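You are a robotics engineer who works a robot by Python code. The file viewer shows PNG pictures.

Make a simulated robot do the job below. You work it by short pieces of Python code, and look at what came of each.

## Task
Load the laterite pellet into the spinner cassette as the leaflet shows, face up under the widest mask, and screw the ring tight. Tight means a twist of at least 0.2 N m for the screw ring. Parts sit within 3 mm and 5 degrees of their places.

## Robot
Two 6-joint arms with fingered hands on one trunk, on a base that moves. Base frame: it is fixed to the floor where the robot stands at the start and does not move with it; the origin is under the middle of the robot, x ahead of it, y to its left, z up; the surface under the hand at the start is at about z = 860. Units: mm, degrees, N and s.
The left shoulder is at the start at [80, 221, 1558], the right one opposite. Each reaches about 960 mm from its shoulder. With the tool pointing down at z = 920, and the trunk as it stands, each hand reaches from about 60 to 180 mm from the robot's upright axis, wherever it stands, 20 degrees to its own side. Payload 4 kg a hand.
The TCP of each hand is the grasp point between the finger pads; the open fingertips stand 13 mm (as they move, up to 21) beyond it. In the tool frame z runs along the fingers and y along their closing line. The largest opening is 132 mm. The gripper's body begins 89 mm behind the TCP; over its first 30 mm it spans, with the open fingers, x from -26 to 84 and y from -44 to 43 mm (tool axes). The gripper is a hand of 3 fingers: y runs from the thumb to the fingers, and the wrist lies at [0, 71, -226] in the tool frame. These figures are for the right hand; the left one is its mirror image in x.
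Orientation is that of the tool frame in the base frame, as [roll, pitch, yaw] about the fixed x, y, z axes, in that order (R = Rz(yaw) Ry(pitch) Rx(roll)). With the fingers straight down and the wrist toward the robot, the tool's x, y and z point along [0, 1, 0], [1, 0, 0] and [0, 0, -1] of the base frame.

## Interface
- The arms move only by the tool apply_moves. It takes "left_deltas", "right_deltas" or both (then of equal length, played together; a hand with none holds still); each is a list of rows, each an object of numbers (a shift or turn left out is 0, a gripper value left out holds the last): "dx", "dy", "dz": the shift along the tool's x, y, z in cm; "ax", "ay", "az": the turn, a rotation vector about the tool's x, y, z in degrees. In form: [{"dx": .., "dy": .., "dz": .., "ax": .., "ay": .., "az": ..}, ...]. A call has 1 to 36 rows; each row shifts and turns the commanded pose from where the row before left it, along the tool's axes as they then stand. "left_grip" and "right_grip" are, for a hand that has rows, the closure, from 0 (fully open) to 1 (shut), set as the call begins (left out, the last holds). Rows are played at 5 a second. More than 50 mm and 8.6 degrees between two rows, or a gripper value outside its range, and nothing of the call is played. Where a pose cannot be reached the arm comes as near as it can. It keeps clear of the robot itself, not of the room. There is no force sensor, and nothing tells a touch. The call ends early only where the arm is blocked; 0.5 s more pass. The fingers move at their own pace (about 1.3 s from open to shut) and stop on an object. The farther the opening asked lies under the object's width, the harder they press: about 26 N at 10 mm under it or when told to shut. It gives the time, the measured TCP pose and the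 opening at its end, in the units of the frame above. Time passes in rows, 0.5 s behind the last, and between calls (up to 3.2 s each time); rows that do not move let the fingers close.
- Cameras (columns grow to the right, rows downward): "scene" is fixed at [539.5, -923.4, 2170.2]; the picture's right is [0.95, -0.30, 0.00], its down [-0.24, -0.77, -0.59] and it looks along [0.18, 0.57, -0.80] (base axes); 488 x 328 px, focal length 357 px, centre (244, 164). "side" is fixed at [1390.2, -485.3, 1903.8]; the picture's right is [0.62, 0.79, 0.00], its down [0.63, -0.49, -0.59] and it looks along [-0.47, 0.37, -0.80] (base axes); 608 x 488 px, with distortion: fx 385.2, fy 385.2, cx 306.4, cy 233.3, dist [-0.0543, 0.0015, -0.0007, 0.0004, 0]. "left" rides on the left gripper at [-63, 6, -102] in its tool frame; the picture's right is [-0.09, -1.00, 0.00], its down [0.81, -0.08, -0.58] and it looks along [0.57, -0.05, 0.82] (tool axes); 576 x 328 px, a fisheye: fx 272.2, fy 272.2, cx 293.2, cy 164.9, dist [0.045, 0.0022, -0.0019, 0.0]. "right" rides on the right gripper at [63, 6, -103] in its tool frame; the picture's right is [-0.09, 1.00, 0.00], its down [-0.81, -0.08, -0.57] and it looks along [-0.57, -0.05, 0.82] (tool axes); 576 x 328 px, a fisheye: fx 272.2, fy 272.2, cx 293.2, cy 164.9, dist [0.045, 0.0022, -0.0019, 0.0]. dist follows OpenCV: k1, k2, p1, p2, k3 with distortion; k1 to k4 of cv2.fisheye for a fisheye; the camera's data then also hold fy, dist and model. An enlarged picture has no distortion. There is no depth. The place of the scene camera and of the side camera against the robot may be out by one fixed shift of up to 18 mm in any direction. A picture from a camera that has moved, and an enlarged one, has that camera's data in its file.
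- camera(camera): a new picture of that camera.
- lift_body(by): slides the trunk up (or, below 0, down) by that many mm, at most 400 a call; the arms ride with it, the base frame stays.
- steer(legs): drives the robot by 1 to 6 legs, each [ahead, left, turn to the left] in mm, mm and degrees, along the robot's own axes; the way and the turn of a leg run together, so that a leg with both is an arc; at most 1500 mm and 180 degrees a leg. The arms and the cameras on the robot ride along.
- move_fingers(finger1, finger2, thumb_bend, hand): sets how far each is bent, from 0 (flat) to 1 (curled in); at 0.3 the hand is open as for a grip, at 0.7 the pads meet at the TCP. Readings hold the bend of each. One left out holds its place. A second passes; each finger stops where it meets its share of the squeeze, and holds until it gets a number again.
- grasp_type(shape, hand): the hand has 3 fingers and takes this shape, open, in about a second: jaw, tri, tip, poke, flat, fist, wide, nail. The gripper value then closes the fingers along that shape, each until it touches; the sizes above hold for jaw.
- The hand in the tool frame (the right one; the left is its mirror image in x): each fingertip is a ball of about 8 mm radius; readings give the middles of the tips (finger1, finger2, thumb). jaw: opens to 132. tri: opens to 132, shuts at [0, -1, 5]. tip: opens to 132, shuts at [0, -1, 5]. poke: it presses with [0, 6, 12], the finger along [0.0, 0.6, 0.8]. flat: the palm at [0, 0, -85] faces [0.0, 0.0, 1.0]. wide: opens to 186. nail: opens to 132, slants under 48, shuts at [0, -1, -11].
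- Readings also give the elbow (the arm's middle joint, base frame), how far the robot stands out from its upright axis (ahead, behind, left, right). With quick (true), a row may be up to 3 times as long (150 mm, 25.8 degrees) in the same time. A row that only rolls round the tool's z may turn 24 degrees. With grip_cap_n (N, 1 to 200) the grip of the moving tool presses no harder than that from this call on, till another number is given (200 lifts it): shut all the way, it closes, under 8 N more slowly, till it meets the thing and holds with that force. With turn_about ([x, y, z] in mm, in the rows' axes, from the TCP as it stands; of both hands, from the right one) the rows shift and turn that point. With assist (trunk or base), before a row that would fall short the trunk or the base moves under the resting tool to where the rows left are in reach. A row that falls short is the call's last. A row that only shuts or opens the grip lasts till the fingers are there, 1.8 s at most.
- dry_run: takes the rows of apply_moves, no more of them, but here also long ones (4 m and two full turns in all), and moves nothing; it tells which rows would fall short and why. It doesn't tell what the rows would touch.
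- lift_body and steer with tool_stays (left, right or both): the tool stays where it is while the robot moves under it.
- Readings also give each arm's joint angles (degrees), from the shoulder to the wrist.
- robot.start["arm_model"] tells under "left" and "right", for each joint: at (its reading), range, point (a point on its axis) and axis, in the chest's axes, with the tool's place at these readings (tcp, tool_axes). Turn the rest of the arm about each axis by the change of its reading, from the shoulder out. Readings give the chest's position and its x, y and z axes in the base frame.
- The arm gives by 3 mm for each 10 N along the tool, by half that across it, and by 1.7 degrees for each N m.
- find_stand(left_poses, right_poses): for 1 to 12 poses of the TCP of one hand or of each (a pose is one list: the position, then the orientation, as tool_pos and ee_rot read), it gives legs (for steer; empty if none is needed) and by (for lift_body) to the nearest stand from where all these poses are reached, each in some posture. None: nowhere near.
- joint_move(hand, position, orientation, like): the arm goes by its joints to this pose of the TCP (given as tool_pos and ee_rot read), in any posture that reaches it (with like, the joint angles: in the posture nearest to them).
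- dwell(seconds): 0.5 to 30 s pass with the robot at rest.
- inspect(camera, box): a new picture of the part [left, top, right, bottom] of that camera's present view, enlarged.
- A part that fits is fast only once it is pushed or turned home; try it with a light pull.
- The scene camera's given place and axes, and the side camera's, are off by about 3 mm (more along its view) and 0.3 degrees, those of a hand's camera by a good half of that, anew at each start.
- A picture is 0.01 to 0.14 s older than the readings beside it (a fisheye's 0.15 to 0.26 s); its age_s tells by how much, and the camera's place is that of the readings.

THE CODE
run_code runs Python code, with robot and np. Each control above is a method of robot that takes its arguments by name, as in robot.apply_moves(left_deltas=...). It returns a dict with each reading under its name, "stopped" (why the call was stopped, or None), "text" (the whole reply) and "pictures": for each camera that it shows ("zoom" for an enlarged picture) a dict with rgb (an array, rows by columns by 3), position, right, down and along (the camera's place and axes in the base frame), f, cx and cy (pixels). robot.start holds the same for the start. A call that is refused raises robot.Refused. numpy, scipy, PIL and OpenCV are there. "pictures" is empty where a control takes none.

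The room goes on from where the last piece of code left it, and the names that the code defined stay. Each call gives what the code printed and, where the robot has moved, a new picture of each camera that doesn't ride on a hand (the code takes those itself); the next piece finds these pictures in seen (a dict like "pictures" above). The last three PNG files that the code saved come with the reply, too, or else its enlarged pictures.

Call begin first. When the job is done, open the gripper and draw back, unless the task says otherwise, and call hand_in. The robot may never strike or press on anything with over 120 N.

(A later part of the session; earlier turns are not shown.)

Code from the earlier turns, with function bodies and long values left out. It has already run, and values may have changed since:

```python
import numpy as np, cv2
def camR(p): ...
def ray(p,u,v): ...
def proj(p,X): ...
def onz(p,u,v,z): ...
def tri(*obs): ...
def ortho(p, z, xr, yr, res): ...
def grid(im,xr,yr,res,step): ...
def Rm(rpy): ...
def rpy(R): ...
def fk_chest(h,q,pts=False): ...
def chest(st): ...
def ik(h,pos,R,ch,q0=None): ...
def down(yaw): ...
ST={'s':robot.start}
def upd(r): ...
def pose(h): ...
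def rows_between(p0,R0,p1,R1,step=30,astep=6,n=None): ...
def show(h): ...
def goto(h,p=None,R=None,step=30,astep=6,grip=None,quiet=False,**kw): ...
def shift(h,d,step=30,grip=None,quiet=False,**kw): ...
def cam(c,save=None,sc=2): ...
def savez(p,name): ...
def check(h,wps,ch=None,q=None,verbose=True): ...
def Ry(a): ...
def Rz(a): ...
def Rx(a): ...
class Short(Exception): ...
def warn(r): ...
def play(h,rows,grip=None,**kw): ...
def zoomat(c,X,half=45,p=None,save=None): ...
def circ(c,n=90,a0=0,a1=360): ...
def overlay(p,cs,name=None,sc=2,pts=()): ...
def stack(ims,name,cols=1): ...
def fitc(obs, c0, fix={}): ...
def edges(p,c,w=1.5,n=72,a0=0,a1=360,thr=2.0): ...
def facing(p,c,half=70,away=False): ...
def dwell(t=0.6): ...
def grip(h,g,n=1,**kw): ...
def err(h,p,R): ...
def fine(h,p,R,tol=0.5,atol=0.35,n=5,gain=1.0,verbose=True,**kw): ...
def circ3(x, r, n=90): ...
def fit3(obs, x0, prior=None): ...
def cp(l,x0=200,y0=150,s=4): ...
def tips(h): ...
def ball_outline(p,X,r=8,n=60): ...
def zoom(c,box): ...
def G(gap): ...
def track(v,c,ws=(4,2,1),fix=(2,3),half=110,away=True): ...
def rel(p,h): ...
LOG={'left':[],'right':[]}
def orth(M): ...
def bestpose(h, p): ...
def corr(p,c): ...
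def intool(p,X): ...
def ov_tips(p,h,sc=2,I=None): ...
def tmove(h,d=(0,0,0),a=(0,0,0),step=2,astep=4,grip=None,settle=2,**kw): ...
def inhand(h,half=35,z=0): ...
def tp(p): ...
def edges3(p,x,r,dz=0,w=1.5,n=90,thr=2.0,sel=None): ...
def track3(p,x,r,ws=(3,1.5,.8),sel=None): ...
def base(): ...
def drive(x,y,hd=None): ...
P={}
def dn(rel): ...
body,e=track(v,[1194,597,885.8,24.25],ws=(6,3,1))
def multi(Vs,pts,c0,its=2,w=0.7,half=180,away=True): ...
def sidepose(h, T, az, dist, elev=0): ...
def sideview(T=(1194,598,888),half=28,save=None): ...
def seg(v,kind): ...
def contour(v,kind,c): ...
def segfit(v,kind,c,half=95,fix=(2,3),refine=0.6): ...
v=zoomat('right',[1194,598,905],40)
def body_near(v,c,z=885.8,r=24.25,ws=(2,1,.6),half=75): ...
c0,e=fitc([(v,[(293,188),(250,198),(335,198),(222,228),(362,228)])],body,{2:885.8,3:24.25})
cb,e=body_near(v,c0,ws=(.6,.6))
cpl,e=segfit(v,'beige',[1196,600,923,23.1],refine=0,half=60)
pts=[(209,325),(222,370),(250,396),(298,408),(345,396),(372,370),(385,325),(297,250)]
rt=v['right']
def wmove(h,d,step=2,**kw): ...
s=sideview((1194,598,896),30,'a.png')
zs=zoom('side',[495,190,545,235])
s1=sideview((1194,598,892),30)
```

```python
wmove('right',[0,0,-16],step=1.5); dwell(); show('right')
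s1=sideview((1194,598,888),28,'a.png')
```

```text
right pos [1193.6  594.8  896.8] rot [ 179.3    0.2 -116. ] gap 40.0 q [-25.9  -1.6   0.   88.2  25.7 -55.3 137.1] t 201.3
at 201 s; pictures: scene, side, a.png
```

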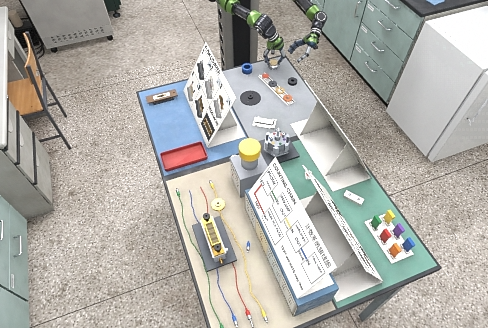

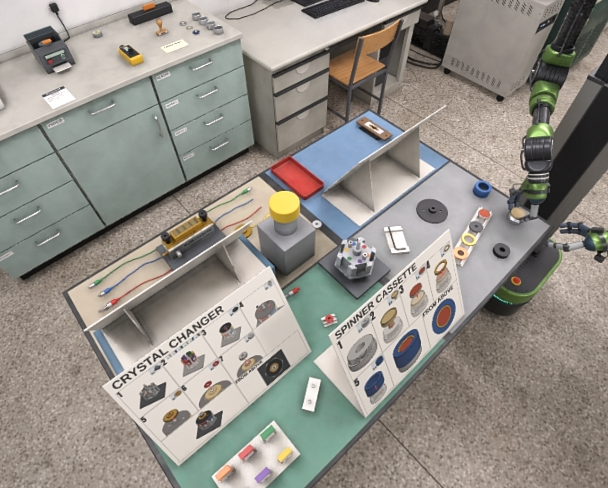

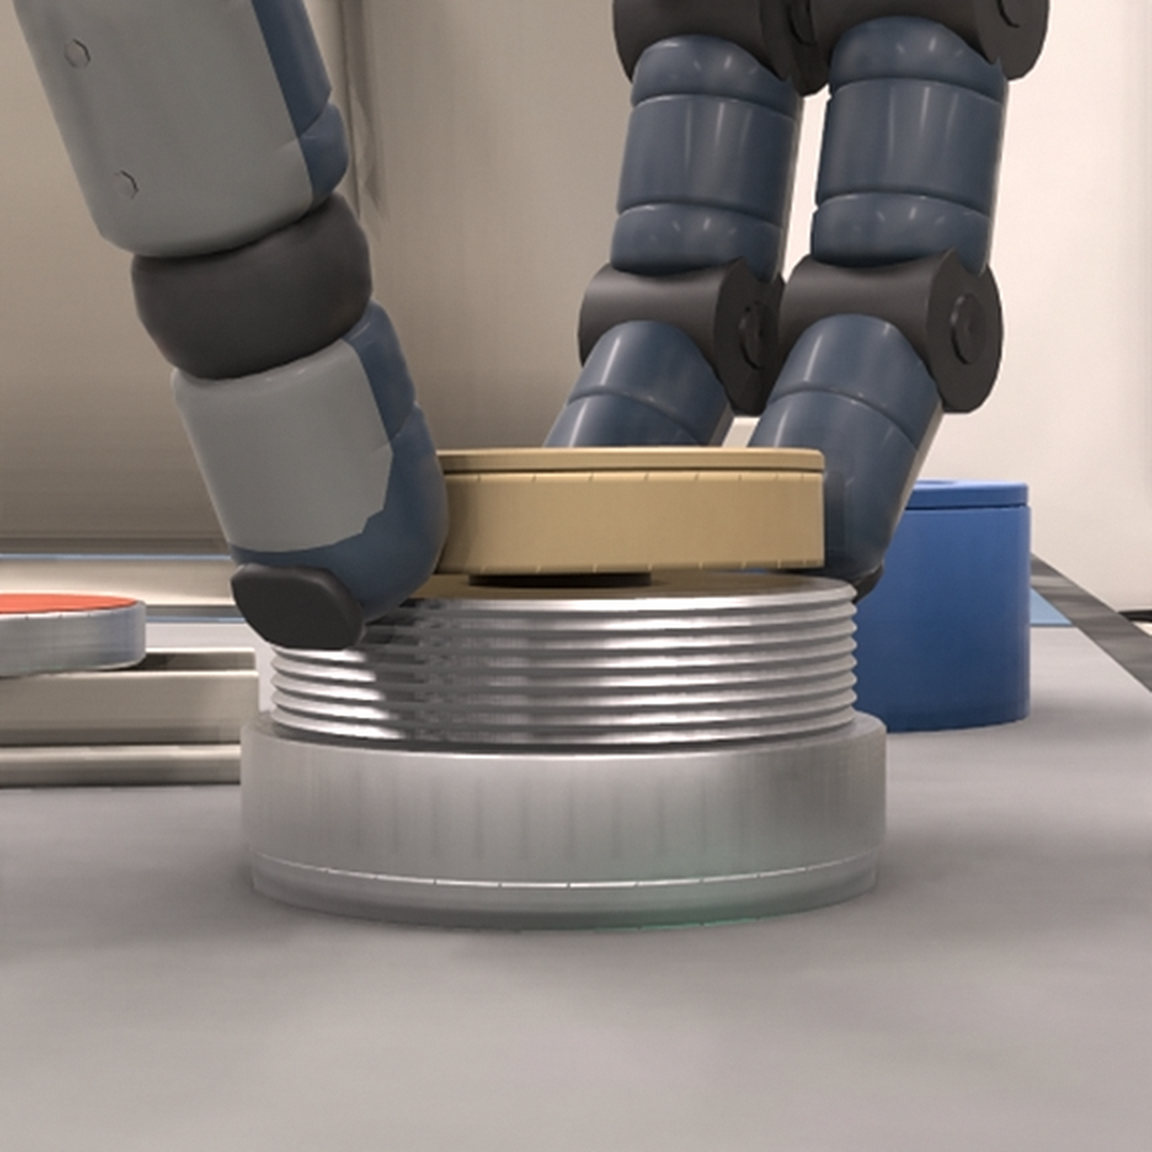

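```python
wmove('right',[0,0,-1.0],step=0.5)
grip('right',G(66)); dwell()
wmove('right',[0,0,35],step=6); dwell()
s1=sideview((1194,598,888),28,'a.png')
v=zoomat('right',[1194,596,890],35); c,e=segfit(v,'beige',[1194,596,896,23.0]); print(c,e); overlay(v,[c],'b.png',sc=1)
```

```text
right gap 65.6 bend [0.5, 0.5, 0.5] tips [[12.3, 41.1, 5.5], [-11.5, 40.1, 4.3], [0.0, -42.1, 4.3]]
[1193.48  597.29  896.     23.  ] 0.08713191759257828
at 206 s; pictures: scene, side, a.png, b.png
```

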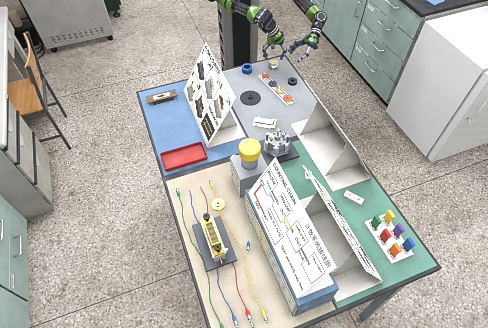

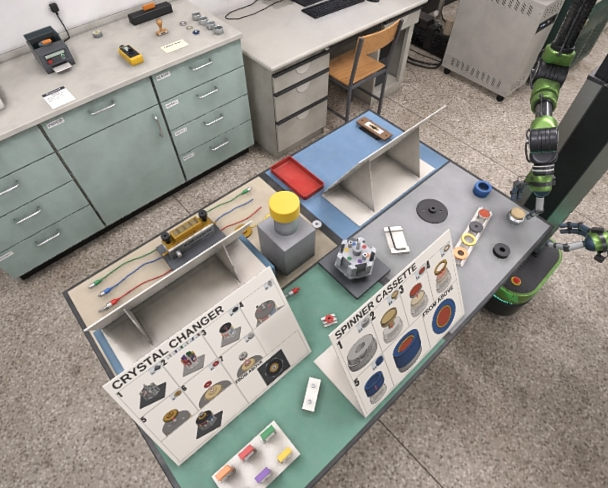

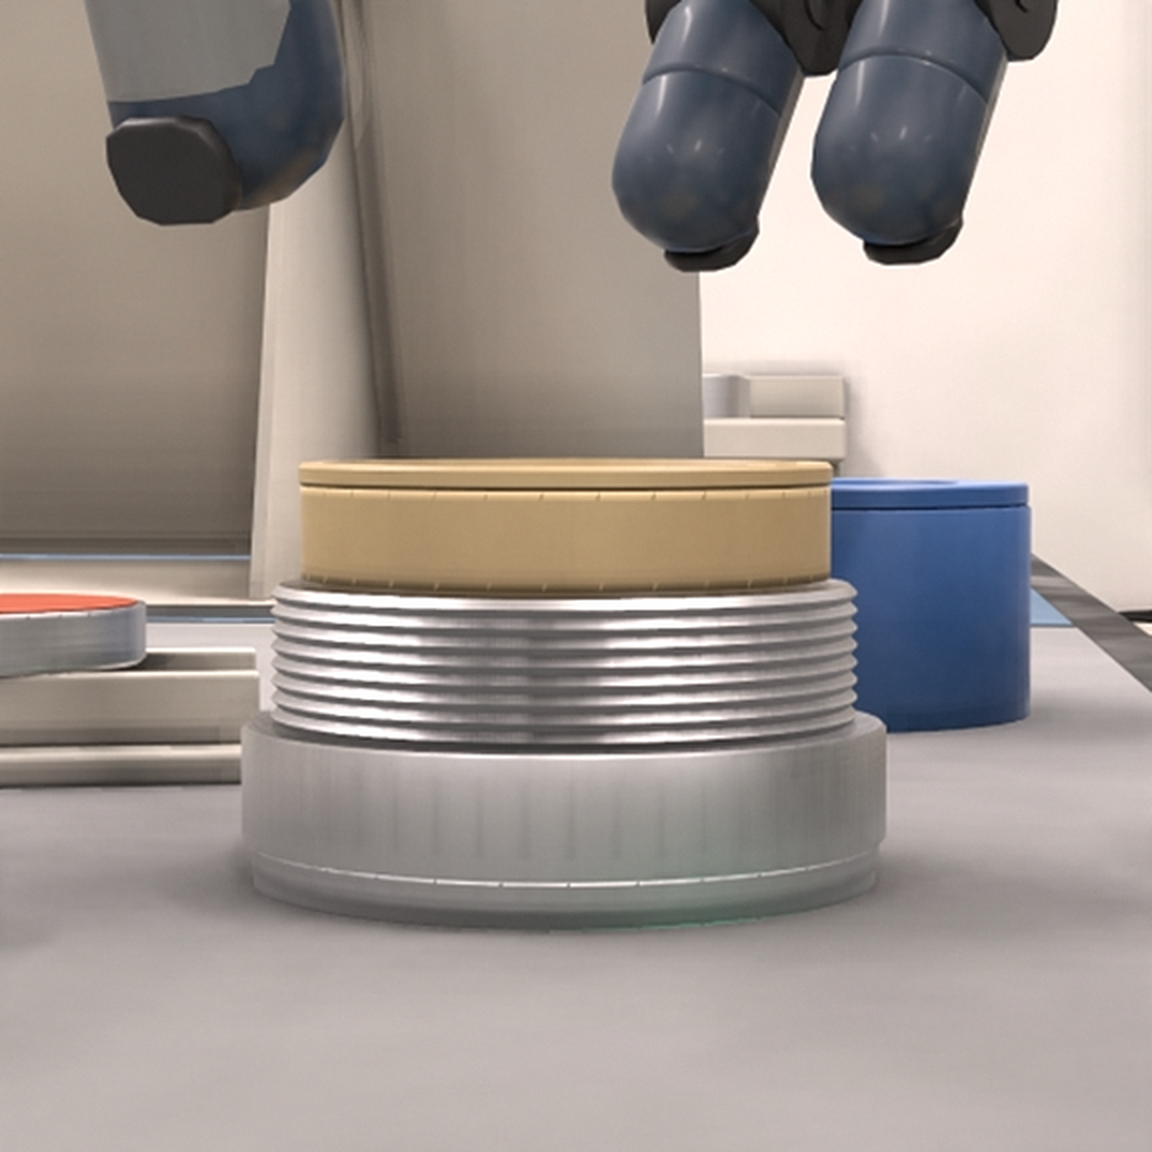

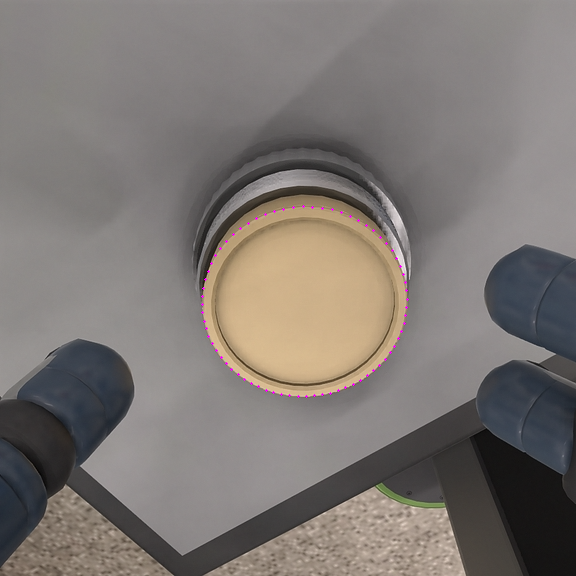

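```python
dist=(np.array([1194,596.5,888])-s1['position'])@s1['along']; k=dist/s1['f']/2
print('mm/px',k,'knurl',645*k,'thread',586*k,'plunger',532*k,'total h',(888-463)*k)
yawr=-90+16+0   # rails run along about (0.27,-0.96)
print('rail dir',np.degrees(np.arctan2(*(P['yellow']-P['pellet'])[1::-1])))
Rp=down(-74.7-0)@Rx(-1.0)
check('right',[([1116,517.5,925],Rp),([1116,517.5,878],Rp)])
check('right',[([1148,388,925],Rp),([1148,388,878],Rp),([1194,597,930],Rp),([1194,597,900],Rp)])
```

```text
mm/px 0.0866935456454736 knurl 55.917336941330475 thread 50.80241774824753 plunger 46.12096628339196 total h 36.84475689932628
rail dir -74.68350655971902
right [1116.   517.5  925. ] q [ -9.  13.   0.  76.  39. -90.  87.] maxerr 0.0
right [1116.   517.5  878. ] q [ -9.  14.   0.  65.  39. -84.  81.] maxerr 0.0
right [1148.  388.  925.] q [ -9.  45.   0.  21.  41. -73.  73.] maxerr 0.0
right [1148.  388.  878.] q [ -9.  46.   0.  12.  43. -65.  66.] maxerr 21.4
right [1194.  597.  930.] q [-20.  47.   0.   2.  47. -67.  74.] maxerr 122.6
right [1194.  597.  900.] q [-20.  45.   0.   2.  48. -63.  71.] maxerr 114.3
at 206 s; pictures: none, as the robot has not moved
```

```python
goto('right',[1194,597,945],down(-82),step=10); 
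ims=[]
r=upd(robot.grasp_type(shape='nail',hand='right')); print(ST['s']['right_fingertips'],ST['s']['right_finger_gap'])
for g in [0.6,0.66,0.70,0.74]:
    grip('right',g,grip_cap_n=5); dwell(.5)
    s=sideview(pose('right')[0]+[0,0,-3],45); ims.append(s['rgb'][::-1,::-1])
stack(ims,'a.png',2)
```

```text
right pos [1195.   597.6  945.2] rot [179.7  -0.1 -82.3] gap 66.1 q [-22.5   2.    0.   92.3  37.6 -81.5 107. ] t 208.2
[[12.0, 73.9, 5.0], [-12.5, 73.1, 4.7], [0.5, -74.6, 4.6]] 130.1
right gap 54.6 bend [0.57, 0.57, 0.48] tips [[12.1, 32.8, -7.2], [-12.0, 32.4, -6.3], [0.2, -32.9, -8.3]]
right gap 44.4 bend [0.6, 0.6, 0.48] tips [[11.9, 31.5, -11.5], [-12.5, 31.0, -9.5], [0.2, -31.3, -11.9]]
right gap 38.5 bend [0.62, 0.62, 0.48] tips [[11.9, 27.5, -11.4], [-12.2, 27.6, -11.4], [0.1, -28.6, -11.6]]
right gap 34.3 bend [0.64, 0.64, 0.48] tips [[12.1, 25.0, -10.7], [-12.4, 25.2, -10.8], [0.1, -25.9, -12.0]]
at 217 s; pictures: scene, side, a.png
```

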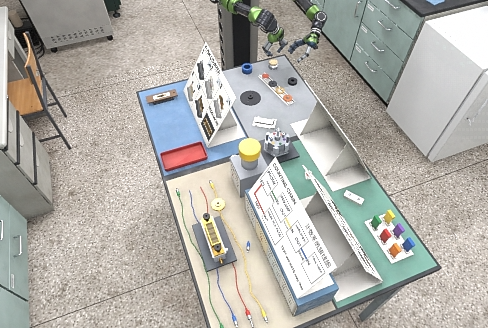

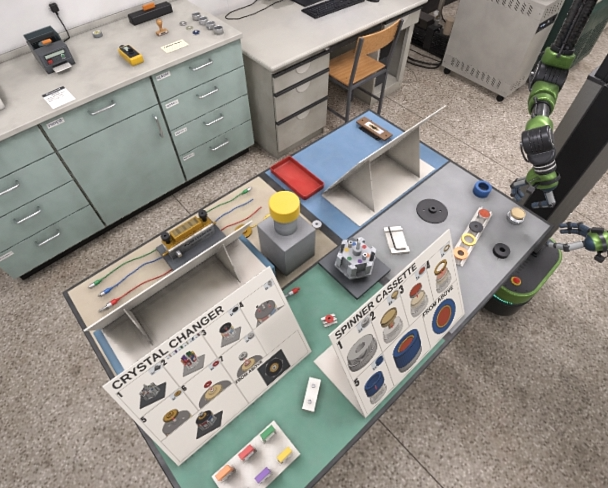

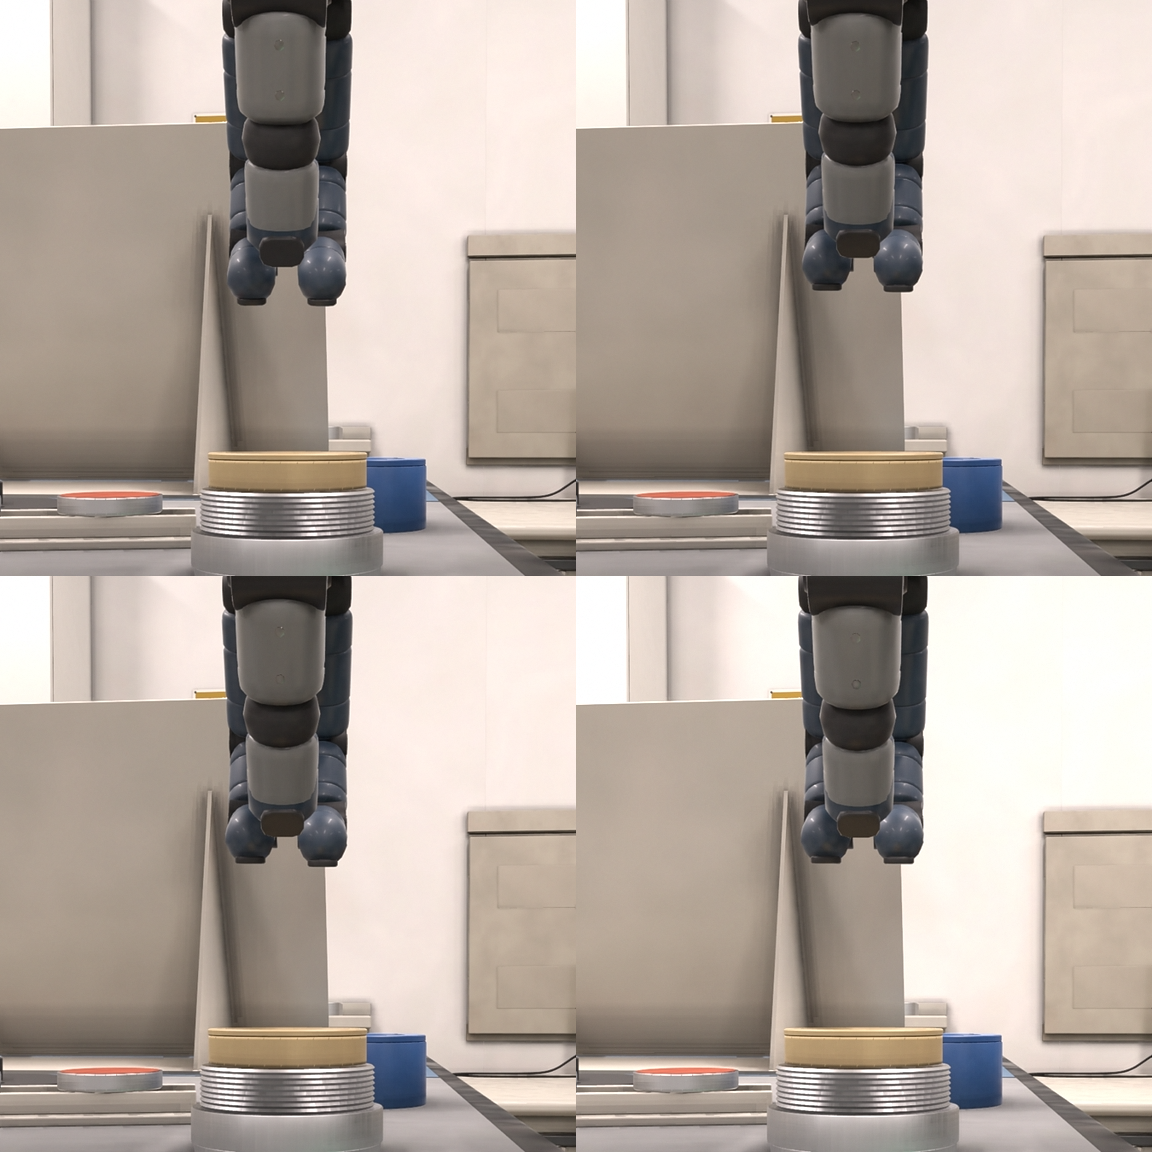

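```python
check('right',[([1194,597,915],down(-134))])
goto('right',[1194,597,915],down(-134),step=10)
grip('right',0.70); dwell()
s=sideview(pose('right')[0]+[0,0,6],35,'a.png')
v=inhand('right',35,-8); ov_tips(v,'right').save('b.png')
```

```text
right [1194.  597.  915.] q [-29.  -3.   0.  93.  11. -51. 162.] maxerr 0.0
right pos [1193.4  598.1  914.6] rot [-179.8    0.4 -134. ] gap 34.8 q [-28.9  -4.1   0.   93.6  11.5 -50.6 162.6] t 219.4
right gap 38.9 bend [0.62, 0.62, 0.48] tips [[11.5, 27.4, -10.2], [-12.0, 28.1, -11.2], [-0.1, -28.4, -11.1]]
at 221 s; pictures: scene, side, a.png, b.png
```

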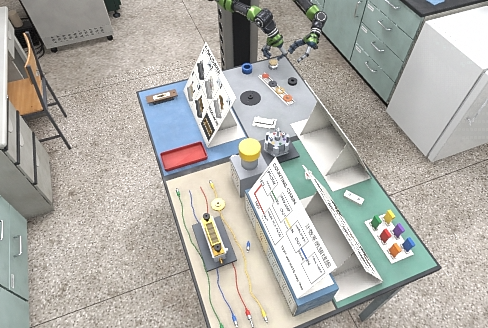

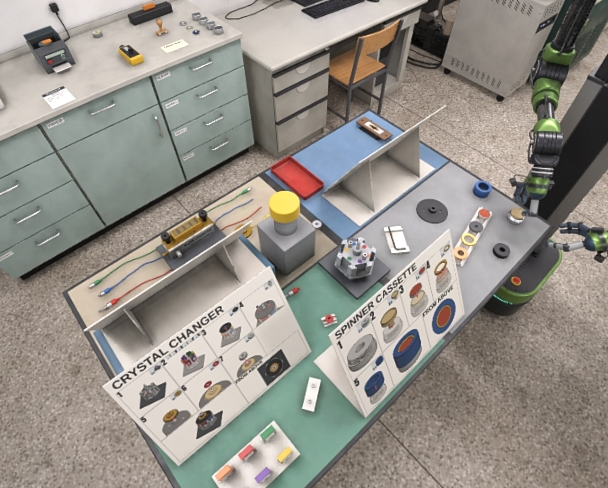

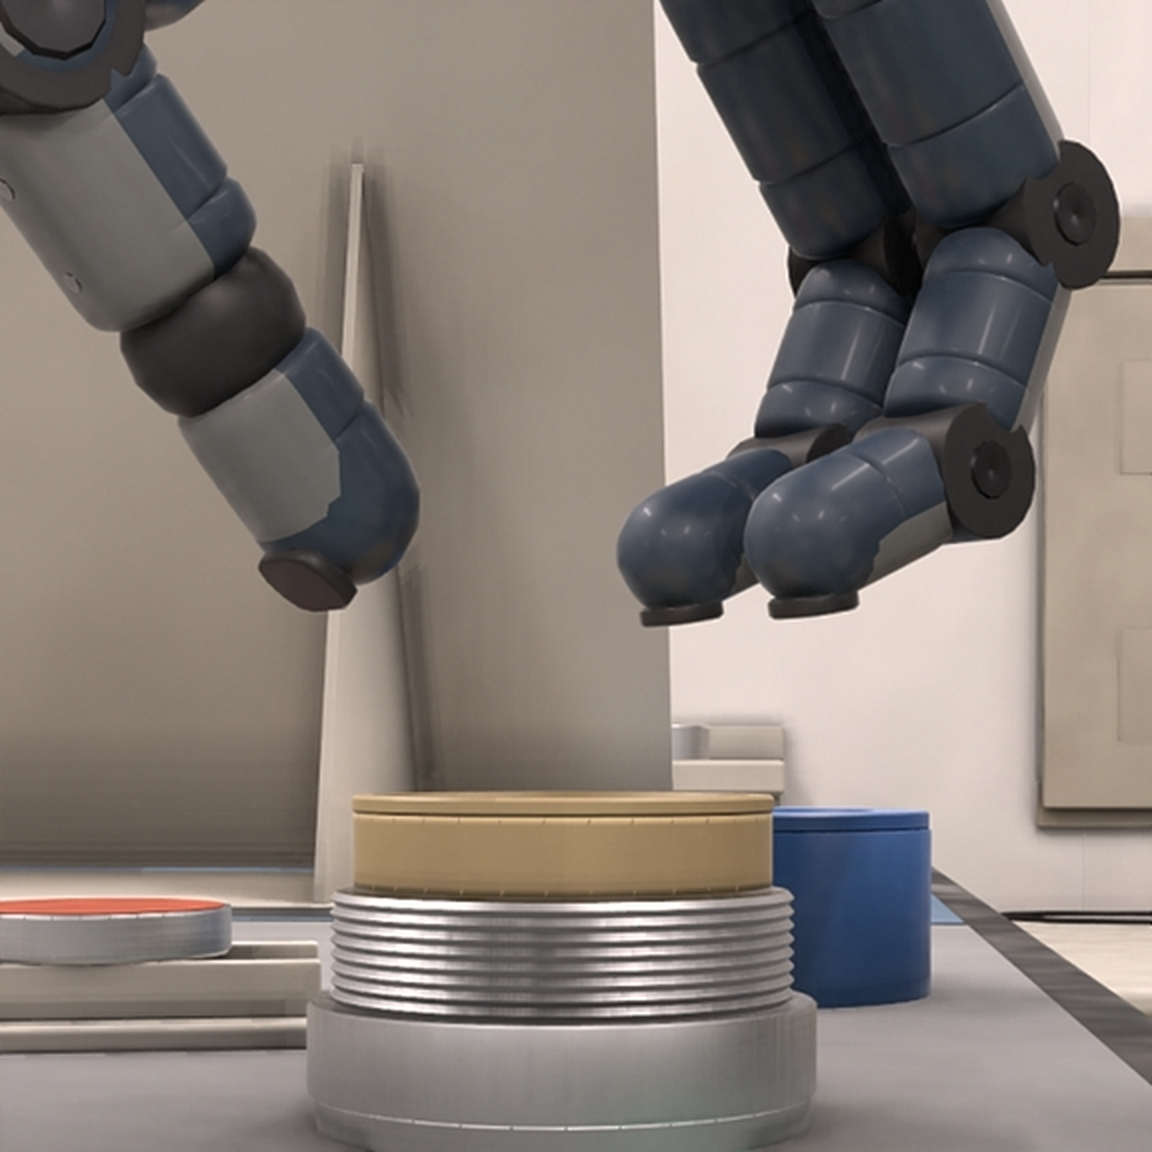

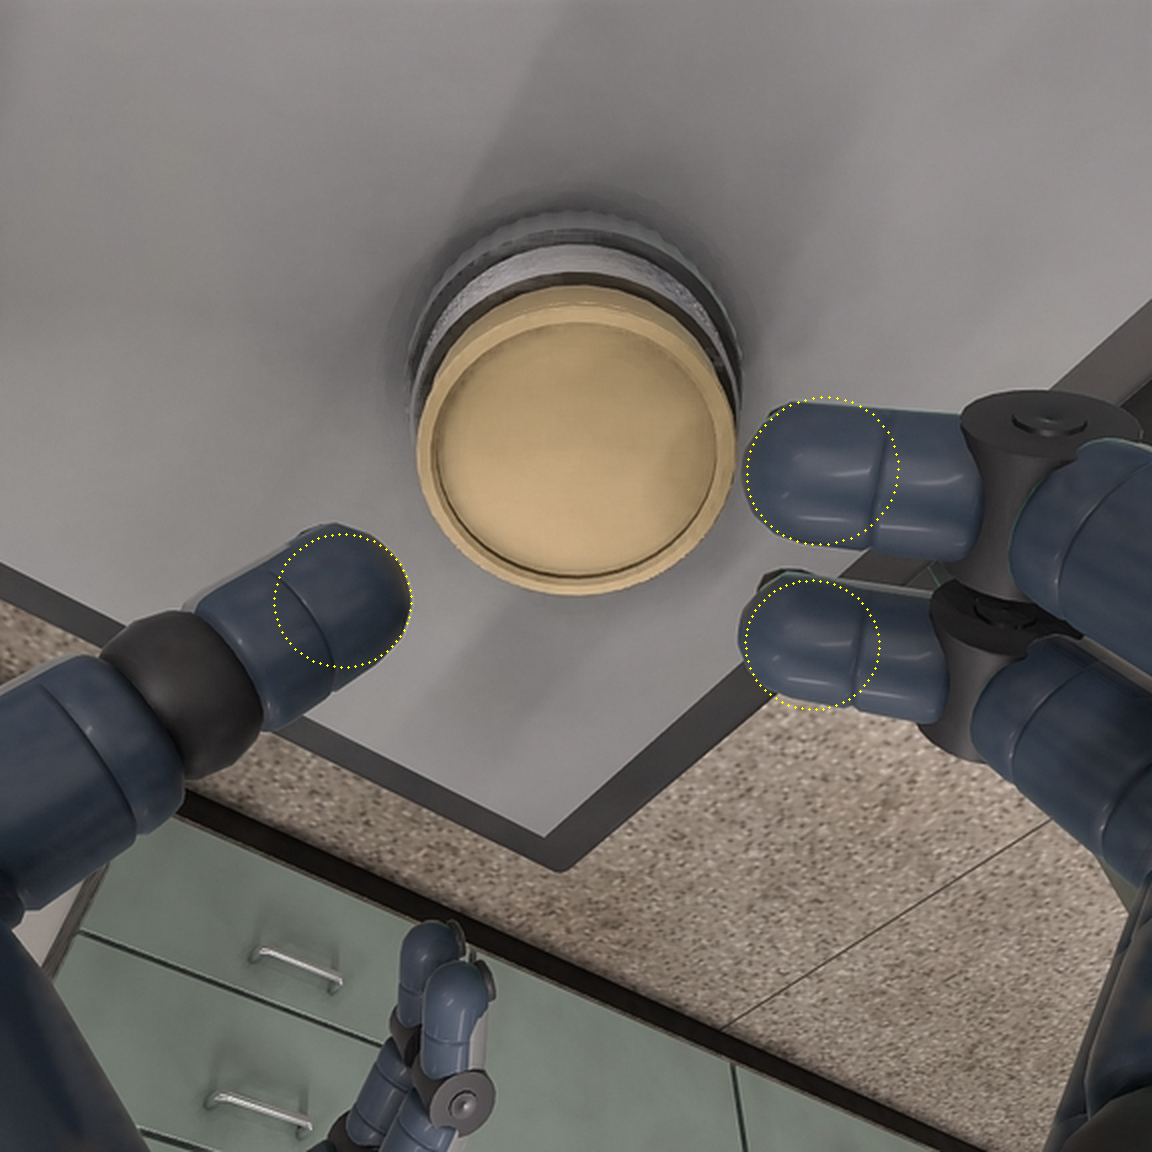

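```python
goto('right',[1170,575,945],down(-100),step=10)
upd(robot.grasp_type(shape='jaw',hand='right'))
grip('right',G(56))
Rp=down(-74.7)@Rx(-1.7)
goto('right',[1116,517.5,915],Rp,step=10)
goto('right',[1116,517.5,890],Rp,step=5); dwell()
pel=np.array([1116,517.5,876.6,19.1])
v=zoomat('right',pel[:3],32); c,e=segfit(v,'red',pel,half=180); print(c,e,intool(v,c)); c2,e=segfit(v,'red',pel,half=180,fix=(3,)); print(c2,e,intool(v,c2))
ov_tips(v,'right',I=overlay(v,[c])).save('b.png')
s=sideview([1116,517.5,880],32,'a.png')
```

```text
right pos [1169.4  573.5  944.7] rot [-179.8   -0.2 -100.2] gap 39.5 q [-18.9   0.4   0.   93.7  34.5 -72.6 118.6] t 222.3
right gap 56.6 bend [0.53, 0.52, 0.53] tips [[12.6, 35.6, 4.9], [-11.3, 37.0, 4.5], [-0.4, -36.8, 4.2]]
right pos [1116.9  519.3  915.6] rot [178.4   0.1 -74.7] gap 56.6 q [ -9.5  11.6   0.   75.6  38.4 -89.   86.6] t 227.3
right pos [1116.   517.   889.5] rot [178.3   0.1 -74.7] gap 56.6 q [ -9.2  12.9   0.   69.6  38.5 -85.4  83.5] t 228.9
[1118.07  517.6   876.6    19.1 ] 0.15339684581008137 [ 0.26 -2.63 12.43]
[1118.07  517.58  876.63   19.1 ] 0.10585237888761768 [ 0.28 -2.62 12.4 ]
at 230 s; pictures: scene, side, b.png, a.png
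```

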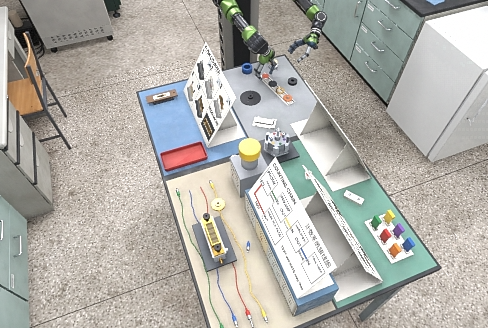

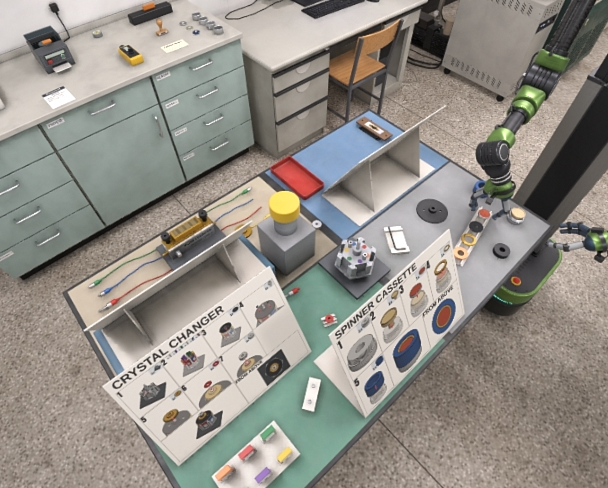

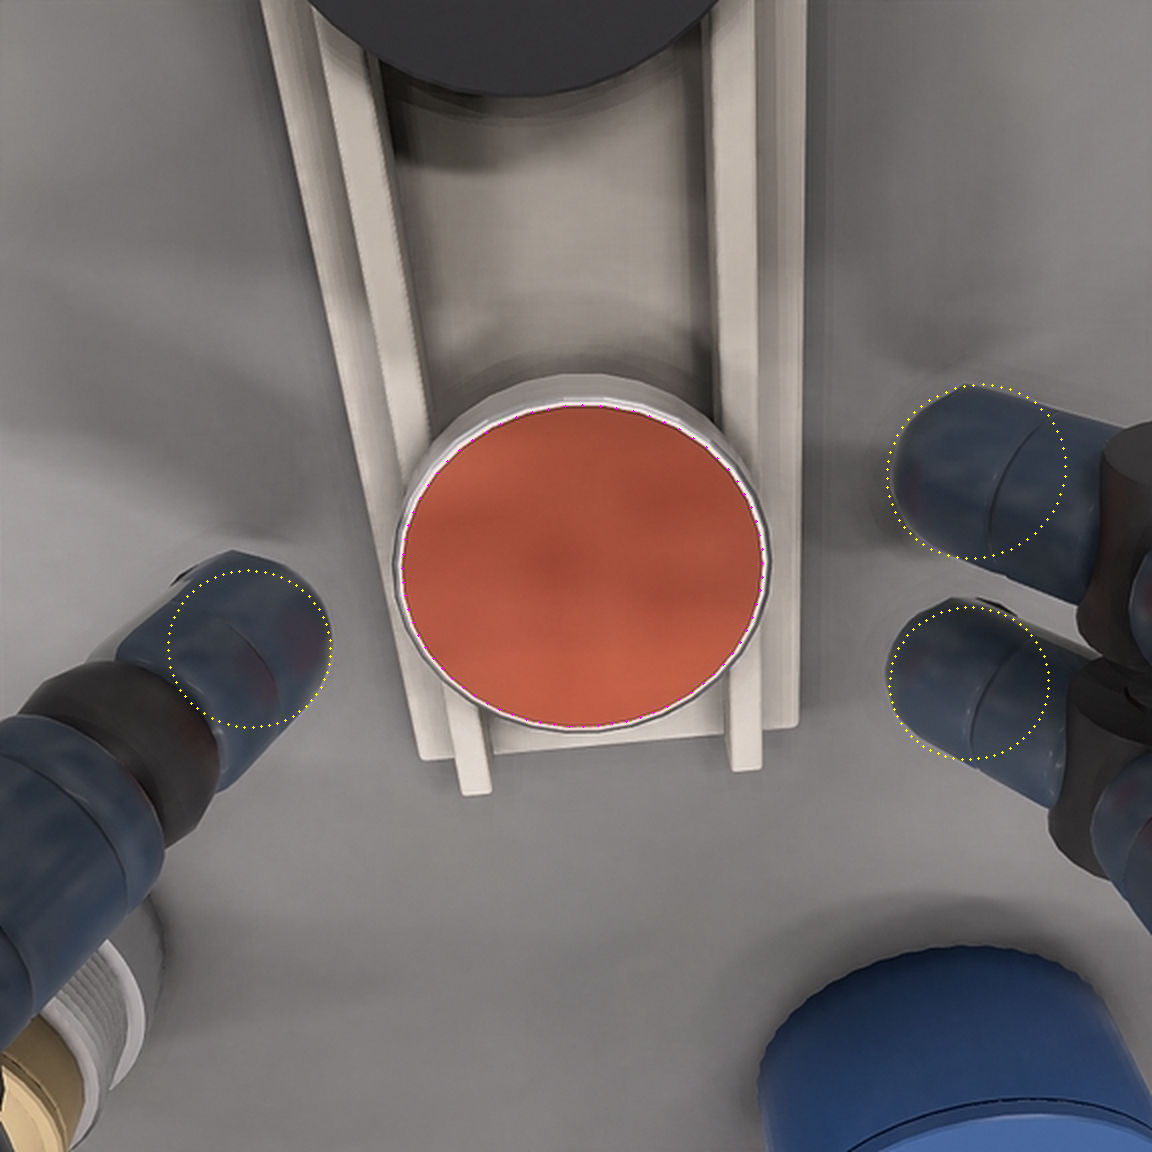

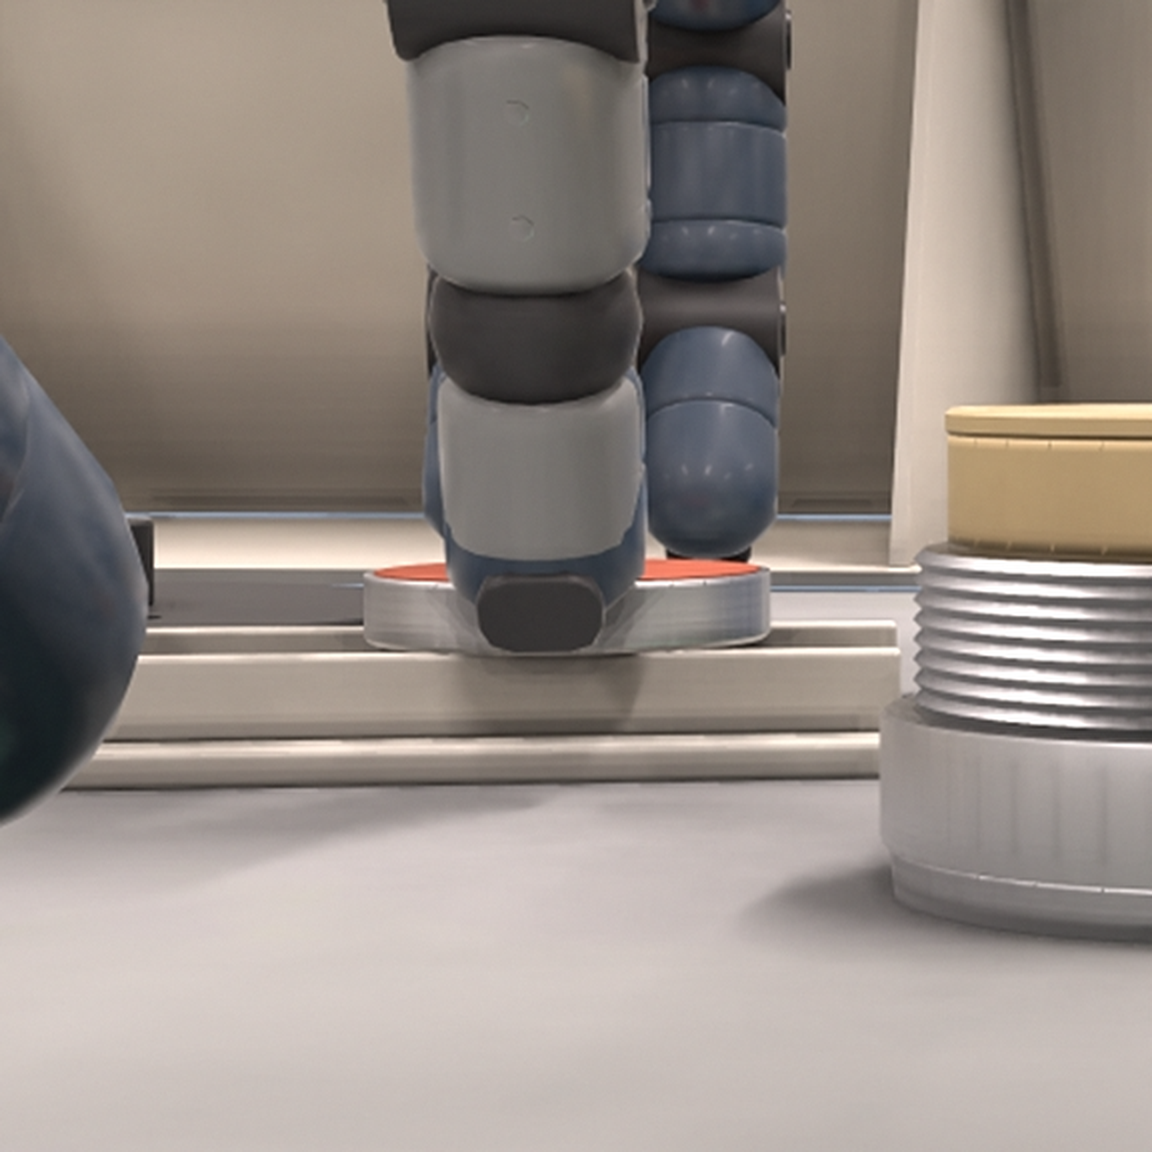

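```python
def sz(s,u,w,X):
    # height of flipped 1152-px side-view pixel at the depth of X
    o,d=ray(s,575-((u+.5)/2-.5),575-((w+.5)/2-.5)); a=np.array(s['along']); a=np.r_[a[:2],0]; a/=np.linalg.norm(a)
    return o+d*((np.array(X[:3])-o)@a)/(d@a)
T=tips('right'); print(T)
print('pellet top',sz(s,364,573,c),sz(s,770,570,c),'bottom',sz(s,364,640,c),sz(s,770,634,c))
print('finger2 ball',sz(s,647,492,T[1]),sz(s,777,492,T[1]),'bottom',sz(s,712,557,T[1]),'nail',sz(s,712,565,T[1]))
print('thumb nail bottom',sz(s,540,651,T[2]))
print('table at rack edge',sz(s,560,785,c[:3]+[24,6,0]), 'rail top near',sz(s,300,652,c[:3]+[26,-20,0]))
for n,uv in [('L out',(462,796)),('L in',(492,793)),('R in',(732,772)),('R out',(762,769)),('L out far',(322,40)),('R out far',(756,40))]:
    print(n,intool(v,onz(v,uv[0]/2,uv[1]/2,870.3)))
print(np.array(LOG['right'])[-12:].mean(0),np.array(LOG['right'])[-12:].std(0))
```

```text
[[1084.86  495.72  885.44]
 [1077.21  518.41  885.92]
 [1151.25  527.37  884.01]]
pellet top [1121.08  495.44  879.75] [1115.59  535.78  880.03] bottom [1121.09  495.38  873.01] [1115.6   535.75  873.6 ]
finger2 ball [1078.3   510.47  886.35] [1076.34  524.88  886.34] bottom [1077.32  517.63  879.07] nail [1077.32  517.63  878.17]
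thumb nail bottom [1151.57  525.06  874.75]
table at rack edge [1142.09  523.4   861.42] rail top near [1143.9   498.81  873.74]
L out [-32.29 -20.99  18.27]
L in [-32.25 -17.17  18.38]
R in [-32.43  13.13  19.25]
R out [-32.39  16.9   19.35]
L out far [ 51.86 -20.43  18.12]
R out far [48.21 17.21 19.2 ]
[  62.81    6.1  -101.37    0.01   -0.01    0.  ] [0.77 0.98 0.88 0.07 0.06 0.08]
at 230 s; pictures: none, as the robot has not moved
```

```python
tmove('right',[0.8,-1.8,8.1],step=2); grip('right',G(46)); dwell(); show('right')
v=zoomat('right',pel[:3],32); c2,e=segfit(v,'red',pel,half=180,fix=(3,)); print(c2,e,intool(v,c2))
ov_tips(v,'right',I=overlay(v,[c2])).save('b.png')
s=sideview([1116,517.5,880],32,'a.png')
```

```text
right gap 46.1 bend [0.56, 0.56, 0.56] tips [[11.4, 31.8, 4.3], [-12.7, 31.3, 5.2], [-0.2, -32.5, 4.7]]
right pos [1118.3  514.6  882.5] rot [178.3   0.1 -74.7] gap 46.5 q [ -9.5  13.6   0.   67.2  38.6 -84.1  82.6] t 232.6
[1117.95  517.29  876.88   19.1 ] 0.1013809110892344 [-1.98 -0.73  4.79]
at 233 s; pictures: scene, side, b.png, a.png
```

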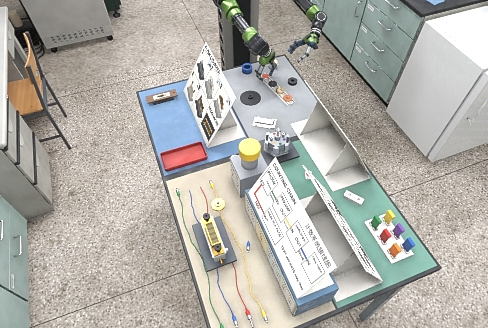

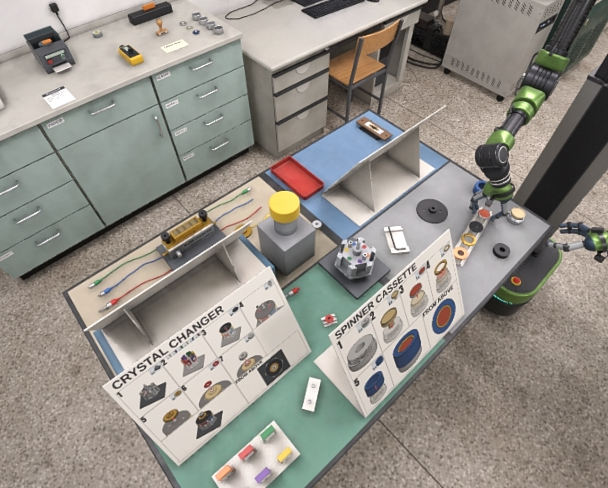

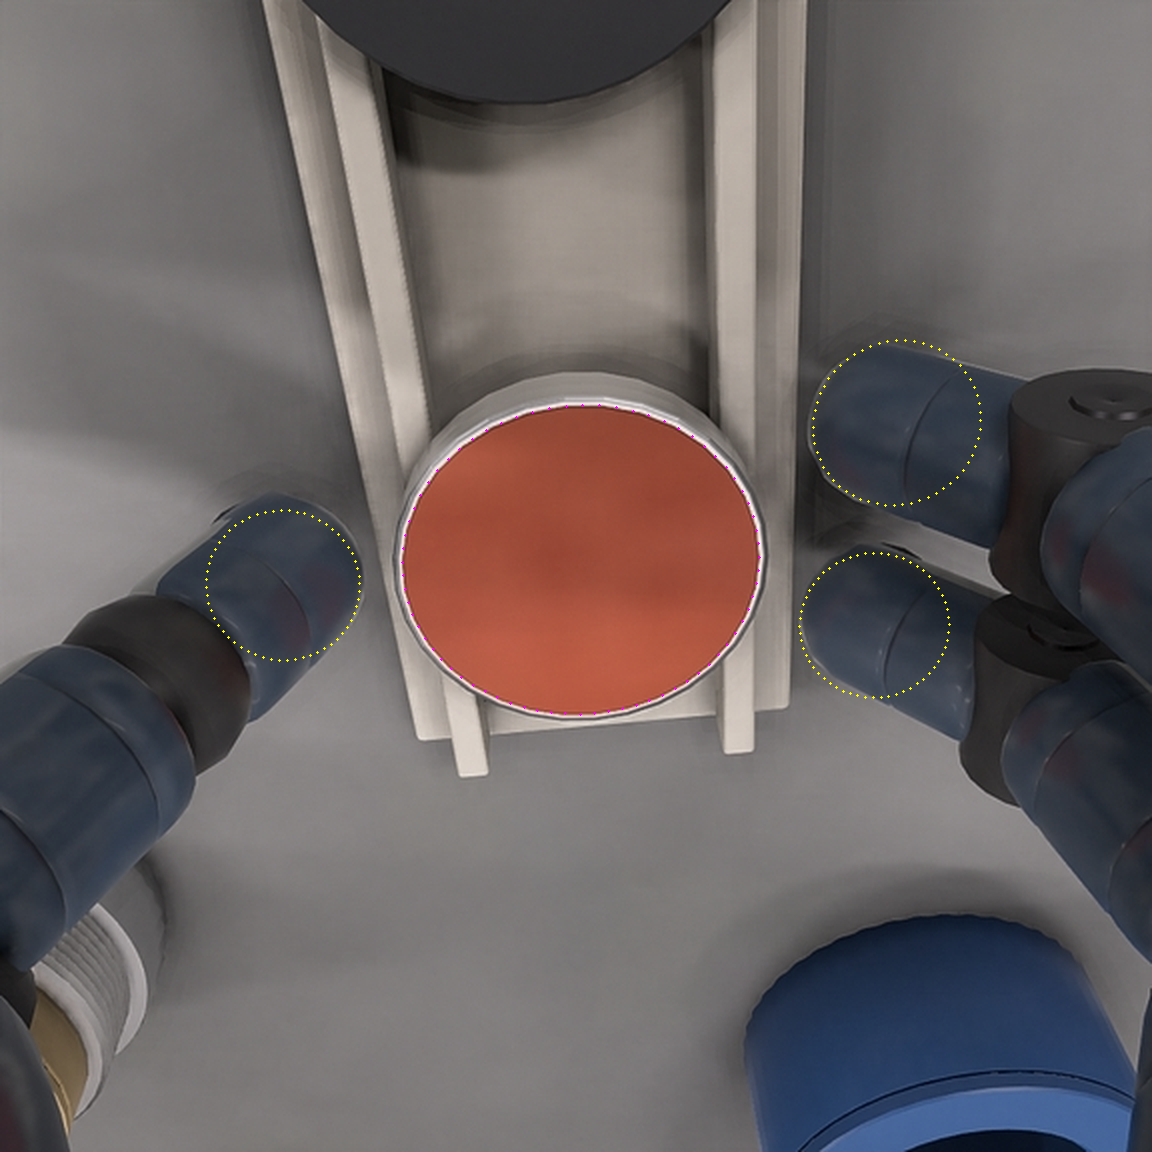

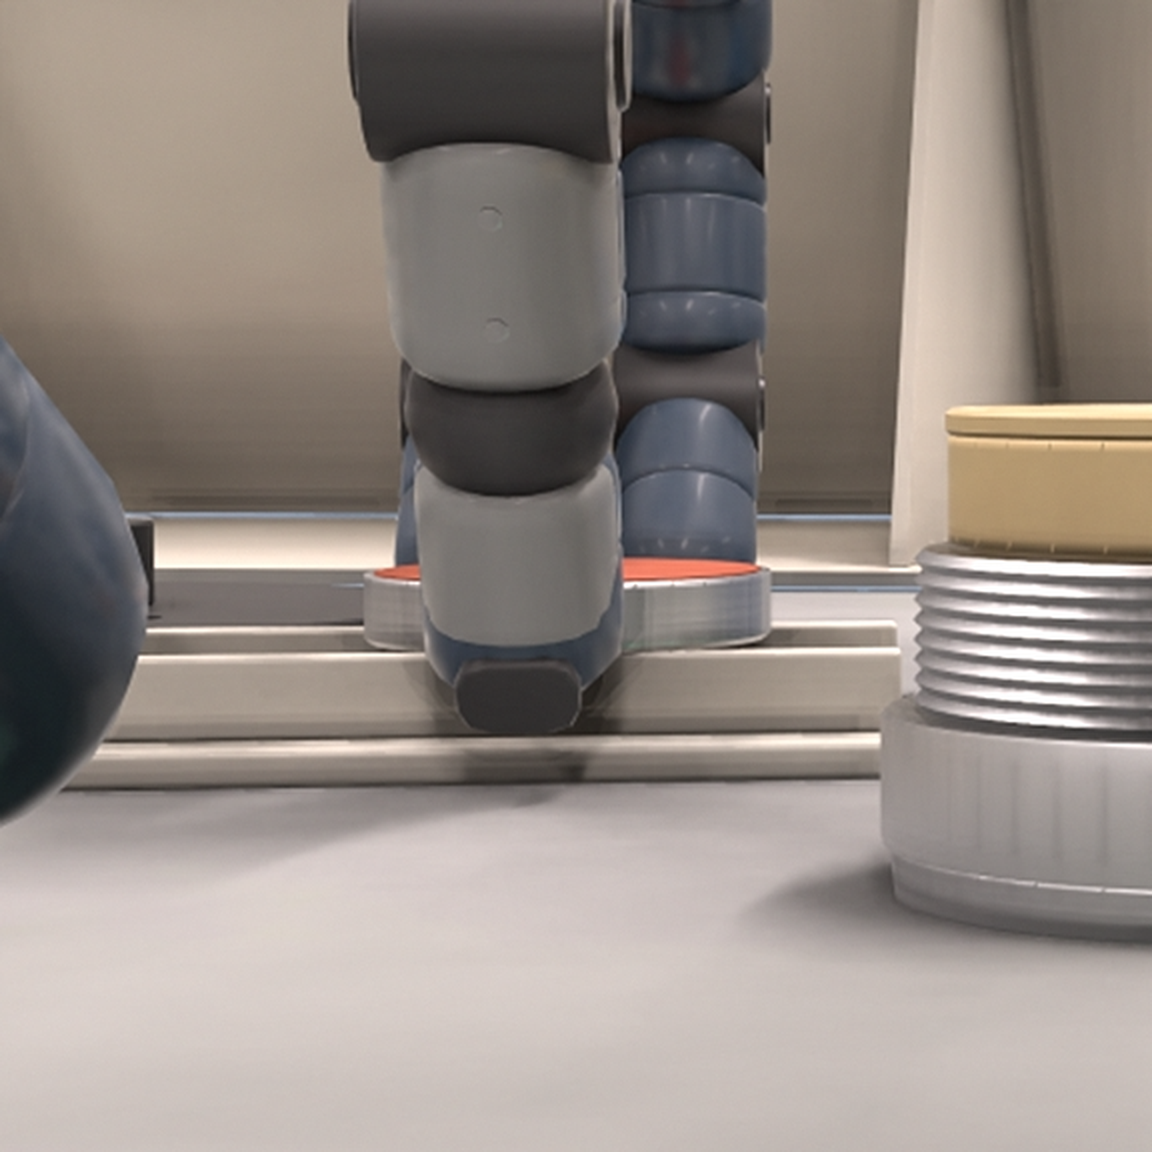

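```python
tmove('right',[-1.0,0,0.6],step=2)
v0=zoomat('right',pel[:3],32); c2,e=segfit(v0,'red',pel,half=180,fix=(3,)); print(intool(v0,c2))
grip('right',G(30),grip_cap_n=6); dwell()
v1=zoomat('right',pel[:3],32); s1=sideview([1116,517.5,880],32)
c2,e=segfit(v1,'red',pel,half=180,fix=(3,)); print(intool(v1,c2))
wmove('right',[0,0,4],step=1); dwell(); print(ST['s']['right_fingertips'],ST['s']['right_finger_gap'])
v2=zoomat('right',pel[:3],32); s2=sideview([1116,517.5,880],32)
stack([v1['rgb'],v2['rgb'],s1['rgb'][::-1,::-1],s2['rgb'][::-1,::-1]],'a.png',2)
```

```text
[-1.73 -0.91  4.22]
right gap 34.6 bend [0.6, 0.59, 0.6] tips [[12.1, 24.8, 4.8], [-11.5, 26.4, 5.2], [0.2, -25.7, 4.6]]
[-1.59  1.16  3.41]
[[12.1, 24.8, 4.8], [-12.4, 25.2, 4.9], [0.2, -25.7, 4.6]] 34.7
at 237 s; pictures: scene, side, a.png
```

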